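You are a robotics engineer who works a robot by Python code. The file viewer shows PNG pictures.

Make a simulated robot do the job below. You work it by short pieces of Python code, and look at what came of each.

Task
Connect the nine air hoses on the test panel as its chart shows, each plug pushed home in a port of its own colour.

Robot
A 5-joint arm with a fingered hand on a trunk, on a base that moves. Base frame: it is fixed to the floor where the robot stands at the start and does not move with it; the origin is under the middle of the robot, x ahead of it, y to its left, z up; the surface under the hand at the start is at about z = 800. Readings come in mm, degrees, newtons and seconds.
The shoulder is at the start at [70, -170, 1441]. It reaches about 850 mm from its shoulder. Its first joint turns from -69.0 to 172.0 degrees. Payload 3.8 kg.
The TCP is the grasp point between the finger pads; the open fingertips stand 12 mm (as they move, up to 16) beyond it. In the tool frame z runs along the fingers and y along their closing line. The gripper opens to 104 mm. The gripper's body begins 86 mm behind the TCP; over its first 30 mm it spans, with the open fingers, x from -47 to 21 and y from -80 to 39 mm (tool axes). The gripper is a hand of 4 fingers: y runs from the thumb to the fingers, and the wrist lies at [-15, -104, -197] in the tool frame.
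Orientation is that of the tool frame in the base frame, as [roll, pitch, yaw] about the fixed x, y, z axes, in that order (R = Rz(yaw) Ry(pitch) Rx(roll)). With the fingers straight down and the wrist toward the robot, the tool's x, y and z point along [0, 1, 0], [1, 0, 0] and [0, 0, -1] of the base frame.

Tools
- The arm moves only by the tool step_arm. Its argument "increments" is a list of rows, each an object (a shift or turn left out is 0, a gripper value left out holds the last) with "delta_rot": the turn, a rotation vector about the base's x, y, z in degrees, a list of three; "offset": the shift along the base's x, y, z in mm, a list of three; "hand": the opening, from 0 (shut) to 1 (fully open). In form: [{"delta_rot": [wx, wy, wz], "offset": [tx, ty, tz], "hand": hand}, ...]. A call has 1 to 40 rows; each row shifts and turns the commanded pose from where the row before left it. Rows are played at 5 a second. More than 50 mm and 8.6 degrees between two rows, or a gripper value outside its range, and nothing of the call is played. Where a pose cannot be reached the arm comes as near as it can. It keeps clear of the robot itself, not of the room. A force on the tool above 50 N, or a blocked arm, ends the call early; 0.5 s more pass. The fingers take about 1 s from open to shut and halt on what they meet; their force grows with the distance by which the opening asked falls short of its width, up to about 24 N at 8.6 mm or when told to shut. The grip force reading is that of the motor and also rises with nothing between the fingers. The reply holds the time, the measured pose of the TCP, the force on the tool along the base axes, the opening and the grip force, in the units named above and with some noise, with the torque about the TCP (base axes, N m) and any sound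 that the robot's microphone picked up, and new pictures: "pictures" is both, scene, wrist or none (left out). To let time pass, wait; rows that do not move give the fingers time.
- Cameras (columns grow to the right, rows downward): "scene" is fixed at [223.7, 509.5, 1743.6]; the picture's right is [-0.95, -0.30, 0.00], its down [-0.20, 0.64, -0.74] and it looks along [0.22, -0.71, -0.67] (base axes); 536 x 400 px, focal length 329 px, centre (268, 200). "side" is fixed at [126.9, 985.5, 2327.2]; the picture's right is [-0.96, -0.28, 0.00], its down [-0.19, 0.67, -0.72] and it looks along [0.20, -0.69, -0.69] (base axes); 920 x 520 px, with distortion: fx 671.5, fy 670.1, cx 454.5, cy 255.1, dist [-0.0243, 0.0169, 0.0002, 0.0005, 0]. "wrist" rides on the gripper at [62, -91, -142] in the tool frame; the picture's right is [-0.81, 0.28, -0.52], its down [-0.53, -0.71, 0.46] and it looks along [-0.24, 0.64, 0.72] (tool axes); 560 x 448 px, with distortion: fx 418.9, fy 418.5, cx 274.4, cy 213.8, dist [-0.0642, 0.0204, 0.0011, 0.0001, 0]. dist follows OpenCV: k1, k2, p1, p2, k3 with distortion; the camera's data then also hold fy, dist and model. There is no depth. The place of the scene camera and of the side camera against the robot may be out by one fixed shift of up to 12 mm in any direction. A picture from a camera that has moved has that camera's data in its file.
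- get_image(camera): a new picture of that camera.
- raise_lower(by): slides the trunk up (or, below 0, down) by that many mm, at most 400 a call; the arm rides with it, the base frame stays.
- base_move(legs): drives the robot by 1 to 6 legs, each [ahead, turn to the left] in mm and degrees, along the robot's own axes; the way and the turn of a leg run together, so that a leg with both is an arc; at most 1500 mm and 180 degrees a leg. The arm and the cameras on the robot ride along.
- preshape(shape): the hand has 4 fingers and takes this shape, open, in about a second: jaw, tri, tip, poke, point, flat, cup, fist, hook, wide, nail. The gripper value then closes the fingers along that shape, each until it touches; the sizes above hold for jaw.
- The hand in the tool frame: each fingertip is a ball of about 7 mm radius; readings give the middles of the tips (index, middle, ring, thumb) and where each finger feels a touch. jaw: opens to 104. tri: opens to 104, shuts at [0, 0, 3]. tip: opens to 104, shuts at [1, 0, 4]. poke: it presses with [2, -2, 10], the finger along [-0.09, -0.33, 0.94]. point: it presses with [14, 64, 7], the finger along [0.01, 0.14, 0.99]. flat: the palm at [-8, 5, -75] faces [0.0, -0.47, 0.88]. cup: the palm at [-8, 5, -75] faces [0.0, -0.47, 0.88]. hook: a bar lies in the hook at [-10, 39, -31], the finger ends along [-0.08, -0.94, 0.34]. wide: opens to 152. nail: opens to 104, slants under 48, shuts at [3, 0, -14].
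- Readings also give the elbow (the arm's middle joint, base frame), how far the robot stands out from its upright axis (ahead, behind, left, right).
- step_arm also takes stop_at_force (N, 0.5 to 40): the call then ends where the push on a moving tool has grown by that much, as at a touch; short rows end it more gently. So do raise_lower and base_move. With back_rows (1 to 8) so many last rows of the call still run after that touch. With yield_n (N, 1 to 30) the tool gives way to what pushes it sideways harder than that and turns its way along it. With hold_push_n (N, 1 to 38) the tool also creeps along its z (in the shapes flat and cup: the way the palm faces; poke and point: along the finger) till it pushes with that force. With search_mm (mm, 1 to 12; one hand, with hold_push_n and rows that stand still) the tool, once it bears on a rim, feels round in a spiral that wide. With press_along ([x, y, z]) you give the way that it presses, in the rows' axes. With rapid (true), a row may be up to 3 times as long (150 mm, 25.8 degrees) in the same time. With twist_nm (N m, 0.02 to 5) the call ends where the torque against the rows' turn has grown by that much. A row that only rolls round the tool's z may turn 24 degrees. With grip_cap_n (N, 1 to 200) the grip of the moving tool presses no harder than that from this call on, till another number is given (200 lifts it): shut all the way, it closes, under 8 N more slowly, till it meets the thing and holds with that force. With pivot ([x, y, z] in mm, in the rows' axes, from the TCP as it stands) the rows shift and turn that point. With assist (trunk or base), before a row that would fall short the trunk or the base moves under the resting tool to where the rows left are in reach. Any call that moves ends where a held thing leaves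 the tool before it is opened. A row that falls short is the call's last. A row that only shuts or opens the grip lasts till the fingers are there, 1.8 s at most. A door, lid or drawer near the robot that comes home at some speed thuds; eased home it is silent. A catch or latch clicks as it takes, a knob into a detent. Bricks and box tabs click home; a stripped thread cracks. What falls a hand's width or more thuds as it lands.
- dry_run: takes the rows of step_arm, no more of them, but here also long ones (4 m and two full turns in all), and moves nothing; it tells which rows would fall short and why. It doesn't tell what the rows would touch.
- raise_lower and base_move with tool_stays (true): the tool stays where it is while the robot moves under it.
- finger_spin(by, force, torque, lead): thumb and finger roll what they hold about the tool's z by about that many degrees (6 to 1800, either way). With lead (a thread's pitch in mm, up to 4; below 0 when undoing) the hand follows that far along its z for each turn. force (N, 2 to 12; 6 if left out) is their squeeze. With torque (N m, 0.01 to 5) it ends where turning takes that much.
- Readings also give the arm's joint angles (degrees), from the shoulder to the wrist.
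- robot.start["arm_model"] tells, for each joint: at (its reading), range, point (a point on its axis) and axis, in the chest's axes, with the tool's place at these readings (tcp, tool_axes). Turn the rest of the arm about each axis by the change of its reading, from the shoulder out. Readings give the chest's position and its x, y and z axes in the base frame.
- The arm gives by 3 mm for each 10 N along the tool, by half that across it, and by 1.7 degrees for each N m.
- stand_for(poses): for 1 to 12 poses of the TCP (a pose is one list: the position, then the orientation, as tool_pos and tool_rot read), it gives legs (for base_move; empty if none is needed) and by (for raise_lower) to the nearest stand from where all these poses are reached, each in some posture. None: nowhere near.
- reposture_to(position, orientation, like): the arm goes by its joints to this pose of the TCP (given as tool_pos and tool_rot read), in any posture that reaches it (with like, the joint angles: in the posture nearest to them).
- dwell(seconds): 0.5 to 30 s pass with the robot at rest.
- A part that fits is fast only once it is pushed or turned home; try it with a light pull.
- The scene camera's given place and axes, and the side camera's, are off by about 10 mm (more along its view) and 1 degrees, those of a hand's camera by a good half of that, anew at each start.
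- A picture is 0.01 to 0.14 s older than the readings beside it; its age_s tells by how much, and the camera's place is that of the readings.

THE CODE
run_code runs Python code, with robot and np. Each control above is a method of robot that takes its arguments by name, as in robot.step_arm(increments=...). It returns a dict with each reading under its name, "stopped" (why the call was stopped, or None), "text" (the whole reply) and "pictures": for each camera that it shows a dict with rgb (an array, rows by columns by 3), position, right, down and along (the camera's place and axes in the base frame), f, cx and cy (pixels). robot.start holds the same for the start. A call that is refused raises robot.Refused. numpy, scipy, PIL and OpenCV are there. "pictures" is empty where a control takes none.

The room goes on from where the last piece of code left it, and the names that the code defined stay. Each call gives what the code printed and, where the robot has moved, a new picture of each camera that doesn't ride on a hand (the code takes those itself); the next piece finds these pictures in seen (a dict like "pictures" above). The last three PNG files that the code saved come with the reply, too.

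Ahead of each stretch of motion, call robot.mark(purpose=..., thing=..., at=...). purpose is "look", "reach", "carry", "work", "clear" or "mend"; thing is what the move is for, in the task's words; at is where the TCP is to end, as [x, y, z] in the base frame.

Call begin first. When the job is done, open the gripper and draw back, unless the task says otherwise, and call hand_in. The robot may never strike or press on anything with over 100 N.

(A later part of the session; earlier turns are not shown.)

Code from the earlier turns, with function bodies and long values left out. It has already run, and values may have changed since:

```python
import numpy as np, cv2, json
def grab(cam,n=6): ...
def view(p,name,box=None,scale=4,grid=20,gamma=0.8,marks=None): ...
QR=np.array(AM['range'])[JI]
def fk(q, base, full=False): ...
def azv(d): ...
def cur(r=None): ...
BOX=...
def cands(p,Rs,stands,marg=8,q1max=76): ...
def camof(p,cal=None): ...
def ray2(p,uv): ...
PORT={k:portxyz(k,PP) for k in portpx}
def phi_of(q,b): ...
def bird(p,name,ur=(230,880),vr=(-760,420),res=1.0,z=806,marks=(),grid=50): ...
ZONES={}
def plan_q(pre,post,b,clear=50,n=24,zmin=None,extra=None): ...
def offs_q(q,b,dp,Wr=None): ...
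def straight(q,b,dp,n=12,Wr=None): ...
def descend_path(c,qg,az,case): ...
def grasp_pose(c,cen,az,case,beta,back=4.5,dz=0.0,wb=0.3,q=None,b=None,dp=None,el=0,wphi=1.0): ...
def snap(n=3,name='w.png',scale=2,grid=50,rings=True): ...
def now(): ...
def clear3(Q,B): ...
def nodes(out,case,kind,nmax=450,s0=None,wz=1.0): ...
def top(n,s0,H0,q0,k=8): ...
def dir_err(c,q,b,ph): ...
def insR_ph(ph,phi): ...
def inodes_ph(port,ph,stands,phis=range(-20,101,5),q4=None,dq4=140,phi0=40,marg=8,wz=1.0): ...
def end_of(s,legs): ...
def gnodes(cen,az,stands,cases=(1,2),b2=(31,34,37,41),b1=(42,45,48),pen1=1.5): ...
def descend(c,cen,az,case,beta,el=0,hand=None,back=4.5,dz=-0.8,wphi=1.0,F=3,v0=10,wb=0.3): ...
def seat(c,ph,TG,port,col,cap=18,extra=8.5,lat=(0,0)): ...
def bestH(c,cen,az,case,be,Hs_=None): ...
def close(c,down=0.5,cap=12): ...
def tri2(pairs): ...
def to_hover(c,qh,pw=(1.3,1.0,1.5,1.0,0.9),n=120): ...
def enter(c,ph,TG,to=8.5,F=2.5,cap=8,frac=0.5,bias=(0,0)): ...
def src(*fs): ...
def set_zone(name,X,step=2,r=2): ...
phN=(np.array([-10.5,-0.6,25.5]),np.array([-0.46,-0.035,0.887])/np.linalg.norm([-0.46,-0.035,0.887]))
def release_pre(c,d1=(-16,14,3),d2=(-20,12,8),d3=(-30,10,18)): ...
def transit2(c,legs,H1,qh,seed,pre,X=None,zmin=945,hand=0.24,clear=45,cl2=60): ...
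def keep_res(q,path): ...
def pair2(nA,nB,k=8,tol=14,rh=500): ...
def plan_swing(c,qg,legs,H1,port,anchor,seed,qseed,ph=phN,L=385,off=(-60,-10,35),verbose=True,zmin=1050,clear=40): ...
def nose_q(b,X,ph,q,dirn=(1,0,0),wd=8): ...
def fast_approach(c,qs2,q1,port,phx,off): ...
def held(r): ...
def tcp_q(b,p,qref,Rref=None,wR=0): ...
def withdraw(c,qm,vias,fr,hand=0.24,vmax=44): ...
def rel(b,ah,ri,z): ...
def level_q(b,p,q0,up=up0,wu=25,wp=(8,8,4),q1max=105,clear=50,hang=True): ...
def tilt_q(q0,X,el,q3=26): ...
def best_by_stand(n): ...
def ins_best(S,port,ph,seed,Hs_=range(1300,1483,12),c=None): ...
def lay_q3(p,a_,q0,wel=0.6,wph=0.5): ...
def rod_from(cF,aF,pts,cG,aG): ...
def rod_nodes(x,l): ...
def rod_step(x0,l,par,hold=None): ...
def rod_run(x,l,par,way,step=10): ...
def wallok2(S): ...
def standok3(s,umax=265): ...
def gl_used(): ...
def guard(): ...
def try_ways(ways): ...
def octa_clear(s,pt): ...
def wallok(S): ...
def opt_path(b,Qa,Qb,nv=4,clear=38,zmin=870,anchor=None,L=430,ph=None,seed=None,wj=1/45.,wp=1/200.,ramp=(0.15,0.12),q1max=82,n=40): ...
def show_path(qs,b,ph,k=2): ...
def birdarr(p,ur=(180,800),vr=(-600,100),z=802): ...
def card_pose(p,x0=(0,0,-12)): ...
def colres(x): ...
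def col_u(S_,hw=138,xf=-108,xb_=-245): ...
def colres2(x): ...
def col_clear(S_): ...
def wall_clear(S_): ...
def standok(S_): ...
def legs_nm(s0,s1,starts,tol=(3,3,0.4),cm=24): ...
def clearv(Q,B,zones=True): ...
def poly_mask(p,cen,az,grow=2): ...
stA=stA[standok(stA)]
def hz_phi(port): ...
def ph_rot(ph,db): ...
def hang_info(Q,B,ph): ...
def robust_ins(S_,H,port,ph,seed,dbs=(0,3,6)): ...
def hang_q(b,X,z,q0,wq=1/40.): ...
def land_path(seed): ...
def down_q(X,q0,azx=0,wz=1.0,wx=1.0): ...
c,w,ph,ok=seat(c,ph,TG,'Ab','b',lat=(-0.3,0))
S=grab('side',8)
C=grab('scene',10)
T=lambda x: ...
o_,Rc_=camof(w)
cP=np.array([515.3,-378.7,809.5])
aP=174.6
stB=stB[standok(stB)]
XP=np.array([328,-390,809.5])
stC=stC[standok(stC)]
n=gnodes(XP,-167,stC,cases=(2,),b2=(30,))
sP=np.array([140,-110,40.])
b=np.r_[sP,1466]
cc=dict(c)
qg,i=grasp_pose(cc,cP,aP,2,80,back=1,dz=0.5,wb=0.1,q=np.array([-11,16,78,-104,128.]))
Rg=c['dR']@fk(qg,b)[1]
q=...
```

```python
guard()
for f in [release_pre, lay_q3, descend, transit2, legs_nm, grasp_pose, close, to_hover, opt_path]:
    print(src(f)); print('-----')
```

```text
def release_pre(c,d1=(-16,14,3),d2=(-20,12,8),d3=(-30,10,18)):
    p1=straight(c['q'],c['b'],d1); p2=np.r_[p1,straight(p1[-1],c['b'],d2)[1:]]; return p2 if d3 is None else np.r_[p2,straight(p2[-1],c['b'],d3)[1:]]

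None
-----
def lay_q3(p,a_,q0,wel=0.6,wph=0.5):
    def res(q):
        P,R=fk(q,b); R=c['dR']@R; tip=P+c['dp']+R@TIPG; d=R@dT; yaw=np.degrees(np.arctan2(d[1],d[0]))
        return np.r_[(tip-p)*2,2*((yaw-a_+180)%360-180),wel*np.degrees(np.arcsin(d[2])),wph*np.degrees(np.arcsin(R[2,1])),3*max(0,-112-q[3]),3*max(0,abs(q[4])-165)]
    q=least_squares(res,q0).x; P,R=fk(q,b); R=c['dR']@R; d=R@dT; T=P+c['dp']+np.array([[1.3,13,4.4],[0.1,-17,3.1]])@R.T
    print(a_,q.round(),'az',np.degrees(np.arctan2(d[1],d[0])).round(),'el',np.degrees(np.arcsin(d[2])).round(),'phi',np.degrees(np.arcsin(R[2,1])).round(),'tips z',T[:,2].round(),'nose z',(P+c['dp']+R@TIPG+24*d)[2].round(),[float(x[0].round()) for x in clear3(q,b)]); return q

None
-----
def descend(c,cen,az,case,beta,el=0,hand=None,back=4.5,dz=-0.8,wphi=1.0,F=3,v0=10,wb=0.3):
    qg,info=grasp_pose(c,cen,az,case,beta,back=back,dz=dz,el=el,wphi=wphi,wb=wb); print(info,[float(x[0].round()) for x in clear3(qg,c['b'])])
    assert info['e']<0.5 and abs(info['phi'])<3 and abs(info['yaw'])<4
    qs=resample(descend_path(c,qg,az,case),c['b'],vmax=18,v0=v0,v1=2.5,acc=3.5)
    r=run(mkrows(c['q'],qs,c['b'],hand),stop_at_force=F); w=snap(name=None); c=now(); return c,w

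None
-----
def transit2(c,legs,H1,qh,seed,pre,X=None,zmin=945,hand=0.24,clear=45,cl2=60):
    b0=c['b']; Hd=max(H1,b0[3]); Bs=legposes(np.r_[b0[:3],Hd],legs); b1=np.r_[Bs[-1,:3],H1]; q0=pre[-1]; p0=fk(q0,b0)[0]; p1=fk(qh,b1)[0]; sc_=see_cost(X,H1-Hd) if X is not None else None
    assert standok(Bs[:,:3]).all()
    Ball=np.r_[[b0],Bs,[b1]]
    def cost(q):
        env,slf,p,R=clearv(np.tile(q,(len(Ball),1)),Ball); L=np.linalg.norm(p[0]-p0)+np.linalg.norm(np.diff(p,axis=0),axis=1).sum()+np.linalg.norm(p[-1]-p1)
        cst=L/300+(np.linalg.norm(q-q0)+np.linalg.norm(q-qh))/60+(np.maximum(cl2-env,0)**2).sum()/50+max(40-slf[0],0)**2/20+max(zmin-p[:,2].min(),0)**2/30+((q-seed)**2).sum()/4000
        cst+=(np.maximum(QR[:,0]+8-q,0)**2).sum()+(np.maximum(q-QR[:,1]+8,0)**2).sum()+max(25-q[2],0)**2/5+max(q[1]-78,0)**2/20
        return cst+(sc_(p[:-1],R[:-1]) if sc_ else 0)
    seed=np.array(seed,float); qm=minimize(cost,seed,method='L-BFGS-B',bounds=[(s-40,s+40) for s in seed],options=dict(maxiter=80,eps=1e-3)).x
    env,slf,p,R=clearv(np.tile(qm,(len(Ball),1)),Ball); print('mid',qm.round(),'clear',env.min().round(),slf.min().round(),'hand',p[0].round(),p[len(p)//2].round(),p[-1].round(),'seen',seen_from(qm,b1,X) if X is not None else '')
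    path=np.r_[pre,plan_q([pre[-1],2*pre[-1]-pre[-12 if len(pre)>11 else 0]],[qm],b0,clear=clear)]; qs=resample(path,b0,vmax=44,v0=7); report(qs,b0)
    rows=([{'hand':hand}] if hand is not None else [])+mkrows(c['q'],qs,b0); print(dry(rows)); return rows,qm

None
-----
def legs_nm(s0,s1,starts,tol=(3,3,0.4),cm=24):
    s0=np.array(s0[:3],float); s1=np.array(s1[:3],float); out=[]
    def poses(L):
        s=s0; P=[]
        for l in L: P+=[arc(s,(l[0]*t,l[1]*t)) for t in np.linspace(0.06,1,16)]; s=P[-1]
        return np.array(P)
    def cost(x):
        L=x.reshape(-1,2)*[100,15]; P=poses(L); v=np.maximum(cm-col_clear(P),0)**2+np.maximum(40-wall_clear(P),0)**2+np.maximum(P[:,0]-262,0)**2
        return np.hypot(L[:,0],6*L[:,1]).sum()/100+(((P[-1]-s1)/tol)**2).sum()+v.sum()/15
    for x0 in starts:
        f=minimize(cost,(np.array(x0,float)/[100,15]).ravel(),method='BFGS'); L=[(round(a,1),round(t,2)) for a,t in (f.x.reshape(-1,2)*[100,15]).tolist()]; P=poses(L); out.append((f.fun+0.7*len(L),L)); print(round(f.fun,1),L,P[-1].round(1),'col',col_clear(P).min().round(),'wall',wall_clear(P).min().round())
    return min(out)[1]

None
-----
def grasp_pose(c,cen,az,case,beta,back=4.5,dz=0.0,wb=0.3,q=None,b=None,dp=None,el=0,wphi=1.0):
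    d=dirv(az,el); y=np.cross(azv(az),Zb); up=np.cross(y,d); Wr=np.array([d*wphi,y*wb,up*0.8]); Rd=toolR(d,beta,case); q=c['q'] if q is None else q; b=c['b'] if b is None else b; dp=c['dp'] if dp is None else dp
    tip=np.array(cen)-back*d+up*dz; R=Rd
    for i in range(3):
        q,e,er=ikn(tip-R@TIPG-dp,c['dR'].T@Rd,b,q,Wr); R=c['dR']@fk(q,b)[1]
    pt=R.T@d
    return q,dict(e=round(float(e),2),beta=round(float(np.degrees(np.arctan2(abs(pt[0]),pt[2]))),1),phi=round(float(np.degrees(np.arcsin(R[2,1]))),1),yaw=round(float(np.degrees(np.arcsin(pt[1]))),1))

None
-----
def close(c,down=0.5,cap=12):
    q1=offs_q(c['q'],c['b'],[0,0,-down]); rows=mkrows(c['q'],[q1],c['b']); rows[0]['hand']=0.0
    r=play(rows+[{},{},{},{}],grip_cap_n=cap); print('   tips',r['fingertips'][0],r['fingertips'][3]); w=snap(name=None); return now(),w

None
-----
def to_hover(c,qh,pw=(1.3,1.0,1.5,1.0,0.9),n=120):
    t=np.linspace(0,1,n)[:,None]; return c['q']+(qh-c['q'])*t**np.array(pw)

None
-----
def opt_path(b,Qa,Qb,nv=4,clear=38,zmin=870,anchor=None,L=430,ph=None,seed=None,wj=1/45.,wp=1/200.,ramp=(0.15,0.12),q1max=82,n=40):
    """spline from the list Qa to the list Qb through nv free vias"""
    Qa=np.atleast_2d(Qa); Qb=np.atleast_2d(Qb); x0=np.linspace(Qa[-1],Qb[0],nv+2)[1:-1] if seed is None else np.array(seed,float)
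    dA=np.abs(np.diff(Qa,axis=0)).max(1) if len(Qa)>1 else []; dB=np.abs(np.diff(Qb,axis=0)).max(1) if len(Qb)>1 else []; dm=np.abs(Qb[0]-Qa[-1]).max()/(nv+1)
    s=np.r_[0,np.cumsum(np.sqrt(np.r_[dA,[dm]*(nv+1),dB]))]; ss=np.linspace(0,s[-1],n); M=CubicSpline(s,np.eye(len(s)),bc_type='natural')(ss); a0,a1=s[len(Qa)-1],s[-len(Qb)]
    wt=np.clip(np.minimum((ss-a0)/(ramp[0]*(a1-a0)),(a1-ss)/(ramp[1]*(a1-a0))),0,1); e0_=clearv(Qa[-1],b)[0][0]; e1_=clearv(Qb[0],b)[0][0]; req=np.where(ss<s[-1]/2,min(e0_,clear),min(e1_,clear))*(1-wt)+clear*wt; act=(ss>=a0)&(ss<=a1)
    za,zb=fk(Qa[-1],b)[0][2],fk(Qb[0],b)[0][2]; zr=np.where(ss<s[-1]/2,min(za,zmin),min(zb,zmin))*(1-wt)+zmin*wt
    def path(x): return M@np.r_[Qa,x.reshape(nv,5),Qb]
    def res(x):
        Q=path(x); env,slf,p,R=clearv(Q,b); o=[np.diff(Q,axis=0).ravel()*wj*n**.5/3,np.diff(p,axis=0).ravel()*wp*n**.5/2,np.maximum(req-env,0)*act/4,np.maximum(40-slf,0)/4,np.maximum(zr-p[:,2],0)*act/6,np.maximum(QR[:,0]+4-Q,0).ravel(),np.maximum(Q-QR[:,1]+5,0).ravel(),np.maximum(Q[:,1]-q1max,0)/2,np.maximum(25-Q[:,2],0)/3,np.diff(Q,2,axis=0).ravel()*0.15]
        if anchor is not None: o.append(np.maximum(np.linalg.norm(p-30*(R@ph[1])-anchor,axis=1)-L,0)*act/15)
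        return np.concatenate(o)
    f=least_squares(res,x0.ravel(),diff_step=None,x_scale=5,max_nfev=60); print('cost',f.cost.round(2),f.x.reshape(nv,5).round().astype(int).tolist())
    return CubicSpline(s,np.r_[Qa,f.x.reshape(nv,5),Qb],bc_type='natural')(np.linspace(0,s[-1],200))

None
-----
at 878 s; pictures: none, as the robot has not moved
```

```python
import inspect
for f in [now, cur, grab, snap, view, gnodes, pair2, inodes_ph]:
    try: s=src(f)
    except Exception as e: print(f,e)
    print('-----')
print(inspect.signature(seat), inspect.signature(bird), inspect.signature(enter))
S=grab('side',8); view(S,'a.png',(200,60,700,420),2) if False else None
c=now(); print(c['b'],c['q'],c['pt'])
```

```text
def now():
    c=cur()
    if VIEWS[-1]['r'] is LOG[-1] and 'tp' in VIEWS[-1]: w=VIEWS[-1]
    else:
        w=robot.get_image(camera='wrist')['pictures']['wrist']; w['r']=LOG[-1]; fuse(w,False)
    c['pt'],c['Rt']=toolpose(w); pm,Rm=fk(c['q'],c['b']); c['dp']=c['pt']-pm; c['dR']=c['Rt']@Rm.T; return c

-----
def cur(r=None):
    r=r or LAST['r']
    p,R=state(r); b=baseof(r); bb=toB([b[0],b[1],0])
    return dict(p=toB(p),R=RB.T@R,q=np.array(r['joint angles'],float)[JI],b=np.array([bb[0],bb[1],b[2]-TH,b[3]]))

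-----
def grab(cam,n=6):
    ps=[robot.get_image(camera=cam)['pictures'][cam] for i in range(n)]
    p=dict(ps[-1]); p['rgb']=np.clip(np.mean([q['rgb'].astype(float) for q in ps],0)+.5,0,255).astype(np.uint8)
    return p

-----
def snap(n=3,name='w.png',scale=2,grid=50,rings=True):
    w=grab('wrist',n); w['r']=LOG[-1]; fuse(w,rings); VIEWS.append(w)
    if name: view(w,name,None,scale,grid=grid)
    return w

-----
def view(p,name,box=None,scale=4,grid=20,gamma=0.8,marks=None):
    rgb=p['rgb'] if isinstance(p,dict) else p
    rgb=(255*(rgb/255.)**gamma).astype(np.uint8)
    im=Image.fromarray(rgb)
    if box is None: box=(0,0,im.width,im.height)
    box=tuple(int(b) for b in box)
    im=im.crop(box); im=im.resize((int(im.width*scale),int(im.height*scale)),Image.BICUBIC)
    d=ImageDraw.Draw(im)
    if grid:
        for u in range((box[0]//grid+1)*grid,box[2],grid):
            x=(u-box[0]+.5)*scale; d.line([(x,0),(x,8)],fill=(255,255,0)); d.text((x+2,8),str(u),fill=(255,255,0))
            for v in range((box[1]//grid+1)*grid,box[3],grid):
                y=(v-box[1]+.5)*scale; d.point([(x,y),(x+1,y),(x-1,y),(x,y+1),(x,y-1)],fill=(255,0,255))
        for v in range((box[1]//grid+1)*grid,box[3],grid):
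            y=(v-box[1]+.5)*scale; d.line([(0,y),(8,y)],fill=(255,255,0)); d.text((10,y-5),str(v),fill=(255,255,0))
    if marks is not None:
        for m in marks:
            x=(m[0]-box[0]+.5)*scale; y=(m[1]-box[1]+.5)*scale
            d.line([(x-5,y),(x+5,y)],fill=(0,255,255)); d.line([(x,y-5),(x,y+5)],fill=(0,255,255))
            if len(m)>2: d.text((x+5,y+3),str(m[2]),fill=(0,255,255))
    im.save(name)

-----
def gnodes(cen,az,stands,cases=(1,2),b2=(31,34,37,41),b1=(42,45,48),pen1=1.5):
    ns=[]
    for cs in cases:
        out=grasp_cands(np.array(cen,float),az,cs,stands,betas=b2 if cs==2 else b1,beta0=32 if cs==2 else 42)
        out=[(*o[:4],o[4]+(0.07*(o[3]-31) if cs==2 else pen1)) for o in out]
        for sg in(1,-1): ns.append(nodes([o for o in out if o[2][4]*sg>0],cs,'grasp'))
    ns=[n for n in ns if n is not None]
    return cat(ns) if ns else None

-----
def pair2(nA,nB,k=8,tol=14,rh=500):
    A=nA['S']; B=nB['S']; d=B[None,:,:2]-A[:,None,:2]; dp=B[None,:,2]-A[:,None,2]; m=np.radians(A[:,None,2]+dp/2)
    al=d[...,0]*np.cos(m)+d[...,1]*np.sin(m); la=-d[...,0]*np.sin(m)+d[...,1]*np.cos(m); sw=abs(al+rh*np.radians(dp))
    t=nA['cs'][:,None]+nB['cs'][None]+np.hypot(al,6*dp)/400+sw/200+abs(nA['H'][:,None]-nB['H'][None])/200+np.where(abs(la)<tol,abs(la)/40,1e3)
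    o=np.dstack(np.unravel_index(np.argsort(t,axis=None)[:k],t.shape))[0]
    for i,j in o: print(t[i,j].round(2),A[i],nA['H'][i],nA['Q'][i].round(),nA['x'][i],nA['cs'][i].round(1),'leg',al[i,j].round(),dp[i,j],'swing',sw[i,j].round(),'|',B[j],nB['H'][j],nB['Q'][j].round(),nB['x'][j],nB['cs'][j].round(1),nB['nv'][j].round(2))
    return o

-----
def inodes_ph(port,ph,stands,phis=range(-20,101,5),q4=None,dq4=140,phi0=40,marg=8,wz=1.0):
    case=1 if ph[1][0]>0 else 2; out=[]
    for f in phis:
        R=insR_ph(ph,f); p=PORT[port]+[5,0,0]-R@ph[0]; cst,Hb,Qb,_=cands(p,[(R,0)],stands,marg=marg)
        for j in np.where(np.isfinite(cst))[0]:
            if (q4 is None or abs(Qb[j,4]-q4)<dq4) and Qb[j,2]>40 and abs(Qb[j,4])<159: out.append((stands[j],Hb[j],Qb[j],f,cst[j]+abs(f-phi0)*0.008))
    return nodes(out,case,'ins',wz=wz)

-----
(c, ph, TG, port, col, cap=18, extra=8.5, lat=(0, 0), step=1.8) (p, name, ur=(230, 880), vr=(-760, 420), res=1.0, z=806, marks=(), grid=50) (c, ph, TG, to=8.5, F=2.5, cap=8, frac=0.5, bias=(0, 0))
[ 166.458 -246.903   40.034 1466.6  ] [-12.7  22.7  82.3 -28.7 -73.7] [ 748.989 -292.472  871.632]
at 878 s; pictures: none, as the robot has not moved
```

```python
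S=grab('side',8); Sc=grab('scene',8)
view(S,'a.png',(300,60,760,380),2.6,grid=50)
view(Sc,'b.png',None,2,grid=50)
bird(S,'c.png',ur=(200,880),vr=(-880,-100),res=0.8,z=808)
print(cP, sP, XP, list(ZONES.keys())[:3], len(ZONES), BOX)
```

```text
[ 515.3 -378.7  809.5] [ 140. -110.   40.] [ 328.  -390.   809.5] ['D1', 'D2', '3b1'] 70 {'bench': ([252, -900, 740], [870, 860, 800]), 'wall': ([862, -2000, 0], [2000, 2000, 3000]), 'rwall': ([-2000, -2000, 0], [2000, -874, 3000]), 'panel': ([768, -712, 800], [870, -190, 1092]), 'knobs': ([772, -712, 800], [870, -310, 1130]), 'chart': ([820, -730, 800], [870, -170, 1420]), 'gauge': ([754, -250, 1010], [790, -203, 1070]), 'printer': ([541, 279, 800], [657, 399, 866]), 'shelf': ([695, 368, 1075], [870, 860, 1400]), 'tray': ([280, 600, 800], [560, 850, 850]), 'label': ([512, 293, 850], [545, 385, 868])}
at 878 s; pictures: a.png, b.png, c.png
```

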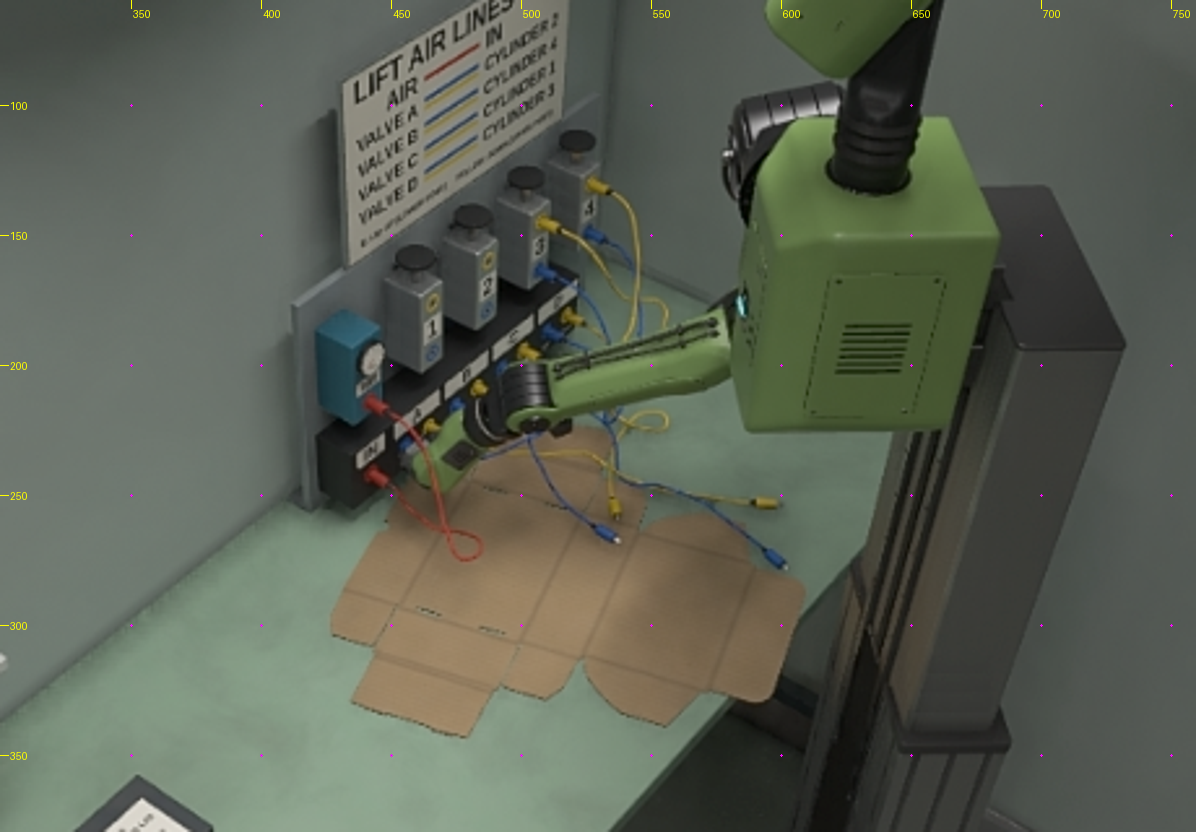

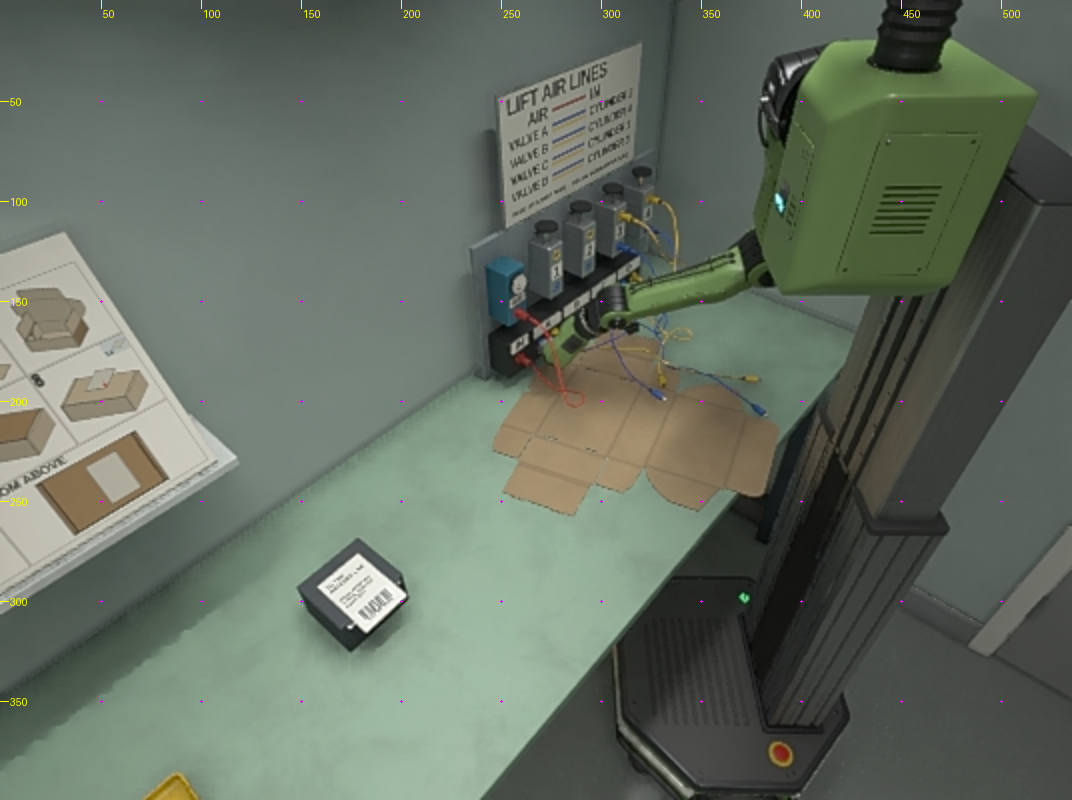

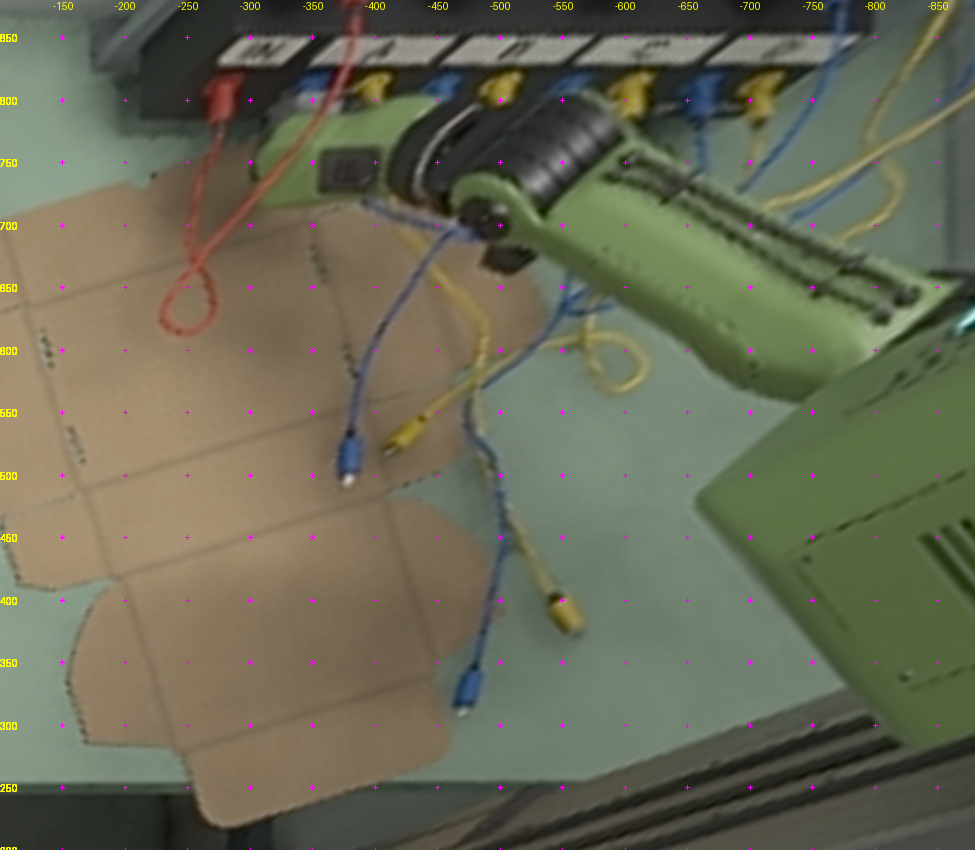

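```python
c=now()
legs=legs_nm(c['b'],sP,[[(-120,30),(230,-30)],[(150,30),(-60,-30)],[(100,25),(60,10),(-60,-35)]])
print(legs)
b1=np.r_[end_of(c['b'],legs),1466]
for H in (1440,1455,1466,1480):
    b1[3]=H
    qg,info=grasp_pose(c,cP,174.6,2,80,back=1,dz=0.5,wb=0.1,q=np.array([-29,28,85,-82,145.]),b=b1); print(H,qg.round(),info,[float(x[0].round()) for x in clear3(qg,b1)])
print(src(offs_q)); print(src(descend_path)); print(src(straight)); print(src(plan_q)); print(QR)
```

```text
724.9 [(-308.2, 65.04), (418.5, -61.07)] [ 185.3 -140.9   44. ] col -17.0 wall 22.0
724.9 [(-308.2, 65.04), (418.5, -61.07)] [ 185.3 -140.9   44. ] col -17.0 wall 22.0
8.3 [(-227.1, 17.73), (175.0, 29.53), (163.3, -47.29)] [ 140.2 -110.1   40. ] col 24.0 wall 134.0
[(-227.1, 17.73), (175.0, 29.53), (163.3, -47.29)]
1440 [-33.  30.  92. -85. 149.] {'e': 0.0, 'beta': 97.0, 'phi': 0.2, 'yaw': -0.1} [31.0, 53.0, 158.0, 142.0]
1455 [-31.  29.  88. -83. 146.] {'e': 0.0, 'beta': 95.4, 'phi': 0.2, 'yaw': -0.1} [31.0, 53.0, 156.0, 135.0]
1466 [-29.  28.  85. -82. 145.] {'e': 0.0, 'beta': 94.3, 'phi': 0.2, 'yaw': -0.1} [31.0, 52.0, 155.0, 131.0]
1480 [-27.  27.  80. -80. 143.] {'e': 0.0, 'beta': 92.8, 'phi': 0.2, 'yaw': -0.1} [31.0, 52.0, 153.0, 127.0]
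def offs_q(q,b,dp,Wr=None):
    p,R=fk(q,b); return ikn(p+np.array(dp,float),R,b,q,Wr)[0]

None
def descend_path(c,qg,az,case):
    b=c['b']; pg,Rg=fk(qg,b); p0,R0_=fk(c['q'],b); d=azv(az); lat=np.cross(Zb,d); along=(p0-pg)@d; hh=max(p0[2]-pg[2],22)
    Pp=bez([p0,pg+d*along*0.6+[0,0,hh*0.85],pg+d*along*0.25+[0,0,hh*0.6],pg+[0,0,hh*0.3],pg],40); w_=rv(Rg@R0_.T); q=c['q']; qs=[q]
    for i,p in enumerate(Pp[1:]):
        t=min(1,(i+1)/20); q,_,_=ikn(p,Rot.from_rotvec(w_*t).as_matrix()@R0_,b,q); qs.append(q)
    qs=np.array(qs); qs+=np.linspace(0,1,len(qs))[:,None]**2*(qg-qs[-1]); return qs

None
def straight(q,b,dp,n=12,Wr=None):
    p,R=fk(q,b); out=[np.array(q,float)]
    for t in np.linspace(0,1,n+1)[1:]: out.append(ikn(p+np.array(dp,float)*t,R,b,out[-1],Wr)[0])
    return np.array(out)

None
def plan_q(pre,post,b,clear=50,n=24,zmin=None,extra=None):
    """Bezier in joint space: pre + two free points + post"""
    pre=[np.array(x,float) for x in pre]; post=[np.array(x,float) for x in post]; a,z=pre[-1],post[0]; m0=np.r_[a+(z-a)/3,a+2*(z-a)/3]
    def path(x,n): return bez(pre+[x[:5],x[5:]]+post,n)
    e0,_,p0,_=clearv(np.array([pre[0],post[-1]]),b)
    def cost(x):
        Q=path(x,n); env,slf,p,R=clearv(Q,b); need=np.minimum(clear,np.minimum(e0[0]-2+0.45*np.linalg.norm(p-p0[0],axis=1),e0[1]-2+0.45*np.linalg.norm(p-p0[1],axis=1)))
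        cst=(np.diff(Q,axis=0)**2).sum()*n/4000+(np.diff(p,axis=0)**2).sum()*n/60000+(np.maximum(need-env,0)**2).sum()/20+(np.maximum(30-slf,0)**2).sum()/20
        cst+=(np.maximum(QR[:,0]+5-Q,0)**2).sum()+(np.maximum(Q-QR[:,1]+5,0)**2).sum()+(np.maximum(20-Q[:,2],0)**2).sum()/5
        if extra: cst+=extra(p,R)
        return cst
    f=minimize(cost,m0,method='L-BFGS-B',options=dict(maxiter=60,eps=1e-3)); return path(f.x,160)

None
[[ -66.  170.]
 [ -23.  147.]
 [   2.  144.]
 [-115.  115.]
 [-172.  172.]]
at 878 s; pictures: none, as the robot has not moved
```

```python
legs2=legs_nm(c['b'],sP,[[(-230,30),(300,-30)],[(-300,35),(380,-35)],[(-150,30),(200,10),(60,-40)],[(-100,35),(220,0),(0,-35)],[(0,30),(200,0),(-50,-30)],[(-60,40),(200,-10),(0,-30)]])
print(legs2)
XPc=np.array([328,-390,809.5])
for st in [(140,-110,40),(120,-130,42),(120,-160,45),(100,-160,48),(130,-180,48),(100,-140,45)]:
    o=[]
    for az in (-175,-170,-165,-160,-155):
        best=None
        for H in (1400,1420,1440,1460,1480):
            qg,i=grasp_pose(c,XPc,az,2,30.3,q=np.array([-20,18,63,-107,91.]),b=np.r_[st,H]); s=abs(i['beta']-30.3)*0.5+abs(i['phi'])+abs(i['yaw'])+i['e']
            if best is None or s<best[0]: best=(round(s,1),H,qg[3].round())
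        o.append((az,)+best)
    print(st,o)
```

```text
726.1 [(-332.5, 62.39), (440.8, -57.99)] [ 185.1 -141.7   44.4] col -17.0 wall 13.0
724.9 [(-308.2, 65.04), (418.5, -61.07)] [ 185.3 -140.9   44. ] col -17.0 wall 22.0
8.3 [(-227.1, 17.73), (175.0, 29.53), (163.3, -47.29)] [ 140.2 -110.1   40. ] col 24.0 wall 134.0
8.3 [(-227.1, 17.73), (175.0, 29.53), (163.3, -47.29)] [ 140.2 -110.1   40. ] col 24.0 wall 134.0
8.3 [(-227.1, 17.73), (175.0, 29.53), (163.3, -47.29)] [ 140.2 -110.1   40. ] col 24.0 wall 134.0
8.3 [(-227.1, 17.73), (175.0, 29.53), (163.3, -47.29)] [ 140.2 -110.1   40. ] col 24.0 wall 134.0
[(-227.1, 17.73), (175.0, 29.53), (163.3, -47.29)]
(140, -110, 40) [(-175, 10.1, 1460, np.float64(-105.0)), (-170, 1.7, 1480, np.float64(-102.0)), (-165, 0.9, 1440, np.float64(-111.0)), (-160, 5.6, 1420, np.float64(-114.0)), (-155, 12.2, 1420, np.float64(-111.0))]
(120, -130, 42) [(-175, 13.1, 1440, np.float64(-110.0)), (-170, 3.4, 1480, np.float64(-103.0)), (-165, 0.8, 1440, np.float64(-113.0)), (-160, 5.9, 1440, np.float64(-111.0)), (-155, 10.7, 1420, np.float64(-113.0))]
(120, -160, 45) [(-175, 30.0, 1420, np.float64(-114.0)), (-170, 6.1, 1480, np.float64(-104.0)), (-165, 0.9, 1460, np.float64(-110.0)), (-160, 4.1, 1440, np.float64(-114.0)), (-155, 11.0, 1440, np.float64(-112.0))]
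(100, -160, 48) [(-175, 29.4, 1420, np.float64(-109.0)), (-170, 35.9, 1420, np.float64(-114.0)), (-165, 4.2, 1480, np.float64(-103.0)), (-160, 0.6, 1460, np.float64(-109.0)), (-155, 5.5, 1440, np.float64(-112.0))]
(130, -180, 48) [(-175, 22.9, 1440, np.float64(-111.0)), (-170, 9.4, 1480, np.float64(-105.0)), (-165, 1.8, 1480, np.float64(-106.0)), (-160, 3.2, 1460, np.float64(-111.0)), (-155, 8.7, 1440, np.float64(-114.0))]
(100, -140, 45) [(-175, 30.1, 1400, np.float64(-114.0)), (-170, 5.5, 1480, np.float64(-96.0)), (-165, 0.8, 1480, np.float64(-103.0)), (-160, 1.6, 1440, np.float64(-112.0)), (-155, 8.2, 1440, np.float64(-110.0))]
at 878 s; pictures: none, as the robot has not moved
```

```python
print(PORT['2b'],PORT['2y'],phN)
for st in [(140,-110,40),(120,-160,45),(130,-180,48),(110,-165,46),(100,-170,47),(140,-170,45)]:
    print(st)
    for H in (1440,1460,1480):
        o=robust_ins(st,H,'2b',phN,[-25,54,82,-36,-86]); print('  ',H,o.round(1).tolist())
```

```text
[ 768.614 -456.967  987.363] [ 768.614 -456.967 1063.788] (array([-10.5,  -0.6,  25.5]), array([-0.46 , -0.035,  0.887]))
(140, -110, 40)
   1440 [[82.5, 78.7, 8.2, 20.7, 94.6], [80.7, 78.8, 11.7, 22.2, 94.3], [80.6, 80.7, 5.9, 23.4, 93.7]]
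   1460 [[78.0, 73.8, 9.4, 24.4, 91.0], [77.1, 77.0, 4.9, 23.7, 90.7], [71.9, 76.5, 6.3, 26.0, 90.3]]
   1480 [[75.6, 68.0, 8.0, 31.1, 86.5], [76.6, 72.6, 6.5, 26.8, 86.8], [67.8, 72.7, 5.6, 28.3, 86.4]]
(120, -160, 45)
   1440 [[78.6, 81.5, 10.8, 19.3, 95.0], [80.6, 79.0, 6.9, 22.9, 94.8], [76.5, 84.2, 2.7, 21.6, 93.5]]
   1460 [[74.6, 73.8, 9.4, 24.0, 91.9], [76.2, 77.2, 4.8, 24.1, 91.3], [72.2, 79.4, 4.2, 24.1, 90.5]]
   1480 [[70.9, 70.2, 8.9, 27.1, 88.1], [69.0, 73.4, 6.1, 26.0, 87.7], [73.8, 74.7, 3.7, 26.9, 87.1]]
(130, -180, 48)
   1440 [[79.4, 79.1, 6.4, 19.9, 98.7], [81.2, 80.1, 8.7, 21.2, 98.0], [79.5, 83.5, 3.9, 21.9, 96.8]]
   1460 [[77.1, 74.7, 11.9, 23.4, 95.5], [78.6, 76.4, 9.7, 23.7, 94.9], [75.3, 75.8, 5.1, 26.1, 94.4]]
   1480 [[73.4, 70.9, 12.8, 27.2, 91.9], [76.0, 73.6, 9.9, 25.9, 91.4], [75.6, 72.2, 4.2, 29.0, 90.9]]
(110, -165, 46)
   1440 [[78.3, 77.6, 8.3, 21.4, 93.8], [78.2, 82.2, 4.1, 21.2, 92.8], [80.1, 85.7, 0.0, 20.5, 91.6]]
   1460 [[74.7, 72.8, 4.6, 25.0, 90.3], [74.0, 76.6, 6.5, 24.4, 89.7], [72.7, 81.1, 2.9, 23.2, 88.6]]
   1480 [[70.9, 69.1, 7.3, 27.5, 86.4], [69.2, 72.2, 5.6, 27.4, 86.0], [67.9, 76.7, 3.4, 25.7, 85.2]]
(100, -170, 47)
   1440 [[84.3, 82.6, 4.8, 19.5, 91.6], [81.6, 84.3, 3.4, 20.1, 90.8], [82.6, 87.0, 0.0, 19.2, 89.6]]
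   1460 [[75.4, 73.4, 8.4, 24.1, 88.7], [74.9, 78.9, 4.0, 22.9, 87.8], [76.4, 82.7, 0.0, 22.4, 86.6]]
   1480 [[74.2, 70.1, 5.0, 26.6, 84.7], [69.4, 74.0, 4.9, 25.9, 84.2], [69.4, 78.5, 2.6, 24.7, 83.3]]
(140, -170, 45)
   1440 [[78.0, 77.7, 6.5, 21.0, 100.0], [79.8, 77.8, 9.8, 22.7, 99.5], [78.5, 80.3, 4.8, 23.6, 98.6]]
   1460 [[78.2, 76.3, 13.6, 24.2, 96.4], [76.2, 74.2, 10.9, 25.8, 96.2], [74.7, 74.5, 7.0, 27.2, 95.7]]
   1480 [[71.0, 68.5, 12.9, 30.3, 92.9], [74.1, 71.5, 10.5, 27.4, 92.6], [67.9, 71.0, 7.7, 29.9, 92.2]]
at 878 s; pictures: none, as the robot has not moved
```

```python
print(stA.shape,stA.min(0),stA.max(0),stB.shape,stB.min(0),stB.max(0))
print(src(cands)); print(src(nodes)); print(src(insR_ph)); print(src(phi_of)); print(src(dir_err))
```

```text
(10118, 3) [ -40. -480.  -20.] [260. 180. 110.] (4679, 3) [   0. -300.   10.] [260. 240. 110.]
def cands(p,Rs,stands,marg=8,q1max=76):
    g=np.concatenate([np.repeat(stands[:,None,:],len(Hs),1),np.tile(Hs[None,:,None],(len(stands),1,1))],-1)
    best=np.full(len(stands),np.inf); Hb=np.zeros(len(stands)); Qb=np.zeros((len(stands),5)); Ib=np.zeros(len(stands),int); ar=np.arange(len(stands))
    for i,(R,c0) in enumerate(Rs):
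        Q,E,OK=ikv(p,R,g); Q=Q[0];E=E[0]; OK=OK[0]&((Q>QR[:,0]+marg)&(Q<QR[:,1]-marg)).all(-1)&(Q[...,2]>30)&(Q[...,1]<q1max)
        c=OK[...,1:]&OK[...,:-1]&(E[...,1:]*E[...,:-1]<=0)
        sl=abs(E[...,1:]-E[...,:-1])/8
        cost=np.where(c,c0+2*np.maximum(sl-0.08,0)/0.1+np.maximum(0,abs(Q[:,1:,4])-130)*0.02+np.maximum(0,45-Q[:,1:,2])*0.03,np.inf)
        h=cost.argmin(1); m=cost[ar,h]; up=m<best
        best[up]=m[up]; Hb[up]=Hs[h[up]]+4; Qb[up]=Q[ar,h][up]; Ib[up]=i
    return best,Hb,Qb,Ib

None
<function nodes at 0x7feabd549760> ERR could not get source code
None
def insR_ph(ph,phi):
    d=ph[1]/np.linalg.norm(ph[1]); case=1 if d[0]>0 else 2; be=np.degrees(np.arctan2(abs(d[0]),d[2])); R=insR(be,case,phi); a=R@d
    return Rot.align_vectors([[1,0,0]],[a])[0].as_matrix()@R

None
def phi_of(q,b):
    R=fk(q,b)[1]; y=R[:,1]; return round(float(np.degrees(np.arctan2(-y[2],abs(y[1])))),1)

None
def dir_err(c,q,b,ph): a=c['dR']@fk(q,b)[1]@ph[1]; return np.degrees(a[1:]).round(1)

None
at 878 s; pictures: none, as the robot has not moved
```

```python
import time; t0=time.time()
g=np.array([(u,v,p) for u in range(0,261,20) for v in range(-360,61,20) for p in np.arange(10,91,2.5)],float); g=g[standok(g)]; print(len(g))
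nI=inodes_ph('2b',phN,g,phis=range(20,96,5),q4=-86,dq4=80); print(time.time()-t0,len(nI['S']))
for az,X in ((-167,(328,-390,809.5)),(-162,(335,-410,809.5)),(-175,(322,-340,809.5))):
    nG=gnodes(X,az,g,cases=(2,),b2=(30,)); print(az,len(nG['S'])); pair2(nG,nI,k=6)
print(time.time()-t0)
```

```text
6401
19.170382261276245 4272
-167 217
1.85 [  60.  -140.    42.5] 1468.0 [  -7.   20.   48. -106.   87.] 30 1.0 leg 0.0 0.0 swing 0.0 | [  60.  -140.    42.5] 1476.0 [-26.  55.  76. -40. -76.] 80 0.8 [-0.06  0.01 -0.05 -0.32 -0.94  0.08]
1.92 [ 140. -100.   40.] 1468.0 [ -20.   18.   61. -105.   90.] 30 0.5 leg 0.0 -10.0 swing 87.0 | [ 140. -100.   30.] 1468.0 [-28.  53.  90. -40. -81.] 75 0.8 [-0.08  0.01 -0.03 -0.33 -0.94 -0.01]
1.93 [  80. -100.   40.] 1460.0 [ -12.   22.   54. -106.   86.] 30 1.0 leg 0.0 0.0 swing 0.0 | [  80. -100.   40.] 1460.0 [-33.  60.  80. -38. -70.] 80 1.0 [-0.07 -0.   -0.03 -0.21 -0.96  0.2 ]
1.93 [  60.  -140.    42.5] 1468.0 [  -7.   20.   48. -106.   87.] 30 1.0 leg 0.0 -2.5 swing 22.0 | [  60. -140.   40.] 1476.0 [-21.  52.  76. -40. -82.] 80 0.8 [-0.05  0.02 -0.05 -0.39 -0.92 -0.01]
1.96 [  60. -180.   45.] 1476.0 [  -4.   18.   45. -106.   90.] 30 0.9 leg 28.0 -2.5 swing 6.0 | [  80.  -160.    42.5] 1476.0 [-31.  56.  83. -40. -69.] 75 0.9 [-0.07  0.   -0.04 -0.21 -0.97  0.12]
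2.0 [  80. -100.   40.] 1460.0 [ -12.   22.   54. -106.   86.] 30 1.0 leg 0.0 -2.5 swing 22.0 | [  80.  -100.    37.5] 1476.0 [-25.  54.  77. -37. -81.] 80 0.8 [-0.06  0.01 -0.04 -0.35 -0.93  0.04]
-162 307
1.66 [  60. -220.   50.] 1476.0 [  -6.   17.   48. -107.   90.] 30 0.7 leg 0.0 0.0 swing 0.0 | [  60. -220.   50.] 1476.0 [-33.  57.  84. -45. -62.] 75 1.0 [-0.06 -0.   -0.05 -0.16 -0.97  0.18]
1.73 [  60. -220.   50.] 1476.0 [  -6.   17.   48. -107.   90.] 30 0.7 leg 0.0 -2.5 swing 22.0 | [  60.  -220.    47.5] 1476.0 [-28.  54.  84. -46. -68.] 75 0.9 [-0.05  0.01 -0.06 -0.24 -0.97  0.08]
1.82 [  60.  -180.    47.5] 1468.0 [ -10.   20.   51. -107.   88.] 30 0.8 leg 0.0 0.0 swing 0.0 | [  60.  -180.    47.5] 1460.0 [-34.  59.  84. -46. -64.] 80 1.0 [-0.06 -0.   -0.06 -0.2  -0.96  0.21]
1.82 [  80.  -180.    47.5] 1476.0 [ -11.   18.   52. -105.   90.] 30 0.6 leg -28.0 2.5 swing 6.0 | [  60. -200.   50.] 1476.0 [-36.  59.  82. -42. -58.] 75 1.0 [-0.06 -0.01 -0.04 -0.1  -0.97  0.23]
1.85 [ 140.  -160.    47.5] 1476.0 [ -20.   16.   60. -105.   93.] 30 0.4 leg -144.0 17.5 swing 8.0 | [  60. -280.   65.] 1468.0 [-55.  66.  88. -48. -30.] 75 0.9 [-0.05 -0.04 -0.04  0.22 -0.83  0.52]
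1.87 [  60. -220.   50.] 1476.0 [  -6.   17.   48. -107.   90.] 30 0.7 leg 0.0 -5.0 swing 44.0 | [  60. -220.   45.] 1476.0 [-23.  52.  84. -47. -74.] 75 0.9 [-0.05  0.02 -0.06 -0.32 -0.95 -0.  ]
-175 85
1.71 [100. -60.  35.] 1468.0 [  -9.   20.   51. -107.   88.] 30 0.8 leg 0.0 0.0 swing 0.0 | [100. -60.  35.] 1468.0 [-30.  58.  78. -33. -77.] 80 0.9 [-0.08  0.01 -0.03 -0.29 -0.95  0.12]
1.81 [120. -60.  35.] 1476.0 [ -10.   18.   51. -105.   90.] 30 0.7 leg 0.0 -5.0 swing 44.0 | [120. -60.  30.] 1468.0 [-25.  54.  82. -36. -86.] 80 0.8 [-0.07  0.02 -0.03 -0.39 -0.92 -0.01]
1.83 [  80.  -100.    37.5] 1476.0 [  -3.   18.   44. -106.   90.] 30 1.0 leg 0.0 0.0 swing 0.0 | [  80.  -100.    37.5] 1476.0 [-25.  54.  77. -37. -81.] 80 0.8 [-0.06  0.01 -0.04 -0.35 -0.93  0.04]
1.9 [120. -60.  35.] 1476.0 [ -10.   18.   51. -105.   90.] 30 0.7 leg -28.0 -2.5 swing 50.0 | [100.  -80.   32.5] 1476.0 [-22.  52.  78. -36. -87.] 80 0.7 [-0.06  0.02 -0.04 -0.42 -0.91 -0.04]
1.95 [200. -60.  35.] 1476.0 [ -22.   15.   62. -105.   95.] 30 0.4 leg 0.0 -15.0 swing 131.0 | [200. -60.  20.] 1476.0 [-26.  48.  93. -37. -93.] 75 0.7 [-0.08  0.02 -0.02 -0.45 -0.88 -0.16]
1.96 [100. -60.  35.] 1468.0 [  -9.   20.   51. -107.   88.] 30 0.8 leg 0.0 -2.5 swing 22.0 | [100.  -60.   32.5] 1436.0 [-28.  59.  84. -42. -82.] 85 0.8 [-0.06  0.01 -0.05 -0.36 -0.93  0.11]
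21.586742162704468
at 878 s; pictures: none, as the robot has not moved
```

```python
for st in [(60,-220,50),(60,-200,48.5),(70,-200,48.5)]:
    print('==',st)
    L=legs_nm(c['b'],st,[[(-200,25),(130,-15)],[(-100,40),(60,-30)],[(-227,18),(120,25),(60,-33)]]); print(L)
    b1=np.r_[st,1470]
    qg,info=grasp_pose(c,cP,174.6,2,80,back=1,dz=0.5,wb=0.1,q=np.array([-29,28,85,-82,145.]),b=b1); print(qg.round(),info,[float(x[0].round()) for x in clear3(qg,b1)])
    for az in (-170,-166,-162,-158):
        best=None
        for H in (1400,1420,1440,1460,1480):
            qg,i=grasp_pose(c,np.array([333,-405,809.5]),az,2,30.3,q=np.array([-10,18,53,-107,91.]),b=np.r_[st,H]); s=abs(i['beta']-30.3)*0.5+abs(i['phi'])+abs(i['yaw'])+i['e']
            if best is None or s<best[0]: best=(round(s,1),H,qg.round().tolist())
        print('   ',az,best)
    for H in (1440,1460,1480):
        o=robust_ins(st,H,'2b',phN,[-30,56,84,-45,-65]); print('  ',H,o.round(1).tolist())
```

```text
== (60, -220, 50)
12.8 [(-355.4, -88.34), (242.7, 98.32)] [  60.  -220.5   50. ] col 69.0 wall 206.0
12.8 [(-355.4, -88.34), (242.7, 98.32)] [  60.  -220.5   50. ] col 69.0 wall 206.0
6.6 [(-76.0, -34.09), (-179.9, 21.25), (172.7, 22.8)] [  60.2 -220.1   50. ] col 45.0 wall 201.0
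[(-76.0, -34.09), (-179.9, 21.25), (172.7, 22.8)]
[-18.  26.  77. -87. 150.] {'e': 0.0, 'beta': 97.7, 'phi': 0.2, 'yaw': -0.1} [31.0, 54.0, 158.0, 132.0]
    -170 (49.4, 1400, [-28.0, 20.0, 95.0, -114.0, 112.0])
    -166 (3.8, 1480, [6.0, 17.0, 23.0, -99.0, 88.0])
    -162 (0.1, 1480, [-4.0, 17.0, 44.0, -105.0, 91.0])
    -158 (3.1, 1460, [-11.0, 17.0, 60.0, -111.0, 91.0])
   1440 [[81.2, 86.4, 0.0, 17.6, 85.7], [84.7, 87.5, 0.0, 17.6, 84.6], [86.3, 88.0, 0.0, 18.2, 83.4]]
   1460 [[73.3, 81.6, 1.8, 20.1, 82.6], [79.5, 83.6, 0.0, 20.5, 81.5], [82.0, 84.5, 0.0, 21.5, 80.4]]
   1480 [[72.3, 76.8, 2.2, 22.4, 79.1], [74.0, 79.7, 0.0, 22.5, 78.1], [77.8, 81.1, 0.0, 23.3, 77.0]]
== (60, -200, 48.5)
15.4 [(-344.0, -114.36), (213.2, 122.84)] [  59.9 -200.5   48.5] col 73.0 wall 209.0
814.4 [(-352.7, 49.97), (356.2, -37.26)] [ 134.  -224.9   52.7] col 29.0 wall 24.0
7.4 [(-61.2, -39.23), (-209.5, 21.74), (190.7, 25.95)] [  60.2 -200.1   48.5] col 45.0 wall 214.0
[(-61.2, -39.23), (-209.5, 21.74), (190.7, 25.95)]
[-19.  27.  77. -85. 149.] {'e': 0.0, 'beta': 98.1, 'phi': 0.2, 'yaw': -0.1} [31.0, 54.0, 159.0, 135.0]
    -170 (13.5, 1420, [4.0, 20.0, 30.0, -114.0, 78.0])
    -166 (2.9, 1480, [2.0, 18.0, 30.0, -100.0, 88.0])
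    -162 (1.1, 1460, [-8.0, 18.0, 53.0, -109.0, 89.0])
    -158 (2.8, 1440, [-15.0, 19.0, 66.0, -114.0, 90.0])
   1440 [[80.9, 86.6, 0.0, 17.5, 84.5], [84.8, 87.7, 0.0, 17.4, 83.5], [86.4, 88.2, 0.0, 18.0, 82.3]]
   1460 [[73.6, 82.0, 1.8, 19.9, 81.3], [79.6, 83.9, 0.0, 20.4, 80.3], [82.3, 84.8, 0.0, 21.3, 79.2]]
   1480 [[67.9, 77.5, 2.6, 22.0, 77.5], [74.5, 80.2, 0.0, 22.2, 76.7], [78.2, 81.5, 0.0, 23.0, 75.6]]
== (70, -200, 48.5)
15.7 [(-368.1, -115.17), (249.3, 123.65)] [  69.9 -200.6   48.5] col 74.0 wall 208.0
730.5 [(-304.0, 62.09), (320.9, -50.05)] [ 142.  -217.7   52.1] col 15.0 wall 21.0
7.2 [(-73.7, -37.69), (-194.0, 23.72), (199.6, 22.44)] [  70.  -200.2   48.5] col 45.0 wall 207.0
[(-73.7, -37.69), (-194.0, 23.72), (199.6, 22.44)]
[-20.  26.  78. -86. 149.] {'e': 0.0, 'beta': 97.5, 'phi': 0.2, 'yaw': -0.1} [31.0, 54.0, 158.0, 131.0]
    -170 (21.9, 1420, [1.0, 19.0, 35.0, -114.0, 79.0])
    -166 (3.6, 1480, [-0.0, 17.0, 33.0, -101.0, 88.0])
    -162 (1.0, 1480, [-7.0, 17.0, 48.0, -104.0, 91.0])
    -158 (4.0, 1460, [-14.0, 18.0, 62.0, -110.0, 91.0])
   1440 [[77.1, 85.3, 2.2, 18.4, 87.0], [83.4, 87.1, 0.0, 17.9, 85.9], [85.7, 87.8, 0.0, 18.3, 84.7]]
   1460 [[77.0, 79.8, 3.3, 20.8, 83.8], [77.5, 83.0, 0.0, 20.8, 82.8], [81.3, 84.3, 0.0, 21.6, 81.6]]
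   1480 [[73.8, 74.7, 3.8, 23.4, 80.2], [72.0, 79.0, 0.1, 22.8, 79.2], [76.8, 80.8, 0.0, 23.4, 78.2]]
at 878 s; pictures: none, as the robot has not moved
```

```python
b=c['b'].copy()
for case in (1,2):
  for q0 in ([-29,28,85,-82,145.],[-20,10,100,-80,-40],[-10,10,90,-90,160],[-10,10,90,-90,-160]):
    for be in (70,85):
        qg,info=grasp_pose(c,cP,174.6,case,be,back=1,dz=0.5,wb=0.1,q=np.array(q0,float),b=b); print(case,be,qg.round(),info,[float(x[0].round()) for x in clear3(qg,b)])
```

```text
1 70 [-43.  20.  80.  16. -36.] {'e': 0.0, 'beta': 130.6, 'phi': 0.5, 'yaw': -1.1} [22.0, 74.0, 172.0, 90.0]
1 85 [-43.  20.  80.  16. -36.] {'e': 0.0, 'beta': 130.8, 'phi': 0.3, 'yaw': -0.9} [22.0, 74.0, 172.0, 90.0]
1 70 [-43.  20.  80.  16. -36.] {'e': 0.0, 'beta': 130.6, 'phi': 0.5, 'yaw': -1.1} [22.0, 74.0, 172.0, 90.0]
1 85 [-43.  20.  80.  16. -36.] {'e': 0.0, 'beta': 130.8, 'phi': 0.3, 'yaw': -0.9} [22.0, 74.0, 172.0, 90.0]
1 70 [-24.   5.  95. -83. 171.] {'e': 101.18, 'beta': 107.1, 'phi': -23.5, 'yaw': 29.4} [6.0, 94.0, 179.0, 5.0]
1 85 [-34.   6.  99. -62. 171.] {'e': 97.25, 'beta': 115.1, 'phi': -38.7, 'yaw': 20.9} [2.0, 117.0, 203.0, 11.0]
1 70 [-43.  20.  80.  16. -36.] {'e': 0.0, 'beta': 130.6, 'phi': 0.5, 'yaw': -1.1} [22.0, 74.0, 172.0, 90.0]
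1 85 [-43.  20.  80.  16. -36.] {'e': 0.0, 'beta': 130.8, 'phi': 0.3, 'yaw': -0.9} [22.0, 74.0, 172.0, 90.0]
2 70 [ -10.   16.   78. -105.  127.] {'e': 0.0, 'beta': 72.1, 'phi': 0.0, 'yaw': -0.0} [29.0, 31.0, 108.0, 100.0]
2 85 [ -11.   16.   78. -104.  128.] {'e': 0.0, 'beta': 72.8, 'phi': -0.2, 'yaw': 0.3} [29.0, 32.0, 111.0, 98.0]
2 70 [ -10.   16.   78. -105.  127.] {'e': 0.0, 'beta': 72.1, 'phi': 0.0, 'yaw': -0.0} [29.0, 31.0, 108.0, 100.0]
2 85 [ -11.   16.   78. -104.  128.] {'e': 0.0, 'beta': 72.8, 'phi': -0.2, 'yaw': 0.3} [29.0, 32.0, 111.0, 98.0]
2 70 [ -10.   16.   78. -105.  127.] {'e': 0.0, 'beta': 72.1, 'phi': 0.0, 'yaw': -0.0} [29.0, 31.0, 108.0, 100.0]
2 85 [ -11.   16.   78. -104.  128.] {'e': 0.0, 'beta': 72.8, 'phi': -0.2, 'yaw': 0.3} [29.0, 32.0, 111.0, 98.0]
2 70 [ -19.   16.   89. -101. -171.] {'e': 36.89, 'beta': 117.3, 'phi': -7.5, 'yaw': 44.0} [45.0, 43.0, 150.0, 77.0]
2 85 [   5.   15.   52. -114. -171.] {'e': 45.97, 'beta': 89.6, 'phi': 16.1, 'yaw': 54.8} [47.0, -6.0, 38.0, 115.0]
at 878 s; pictures: none, as the robot has not moved
```

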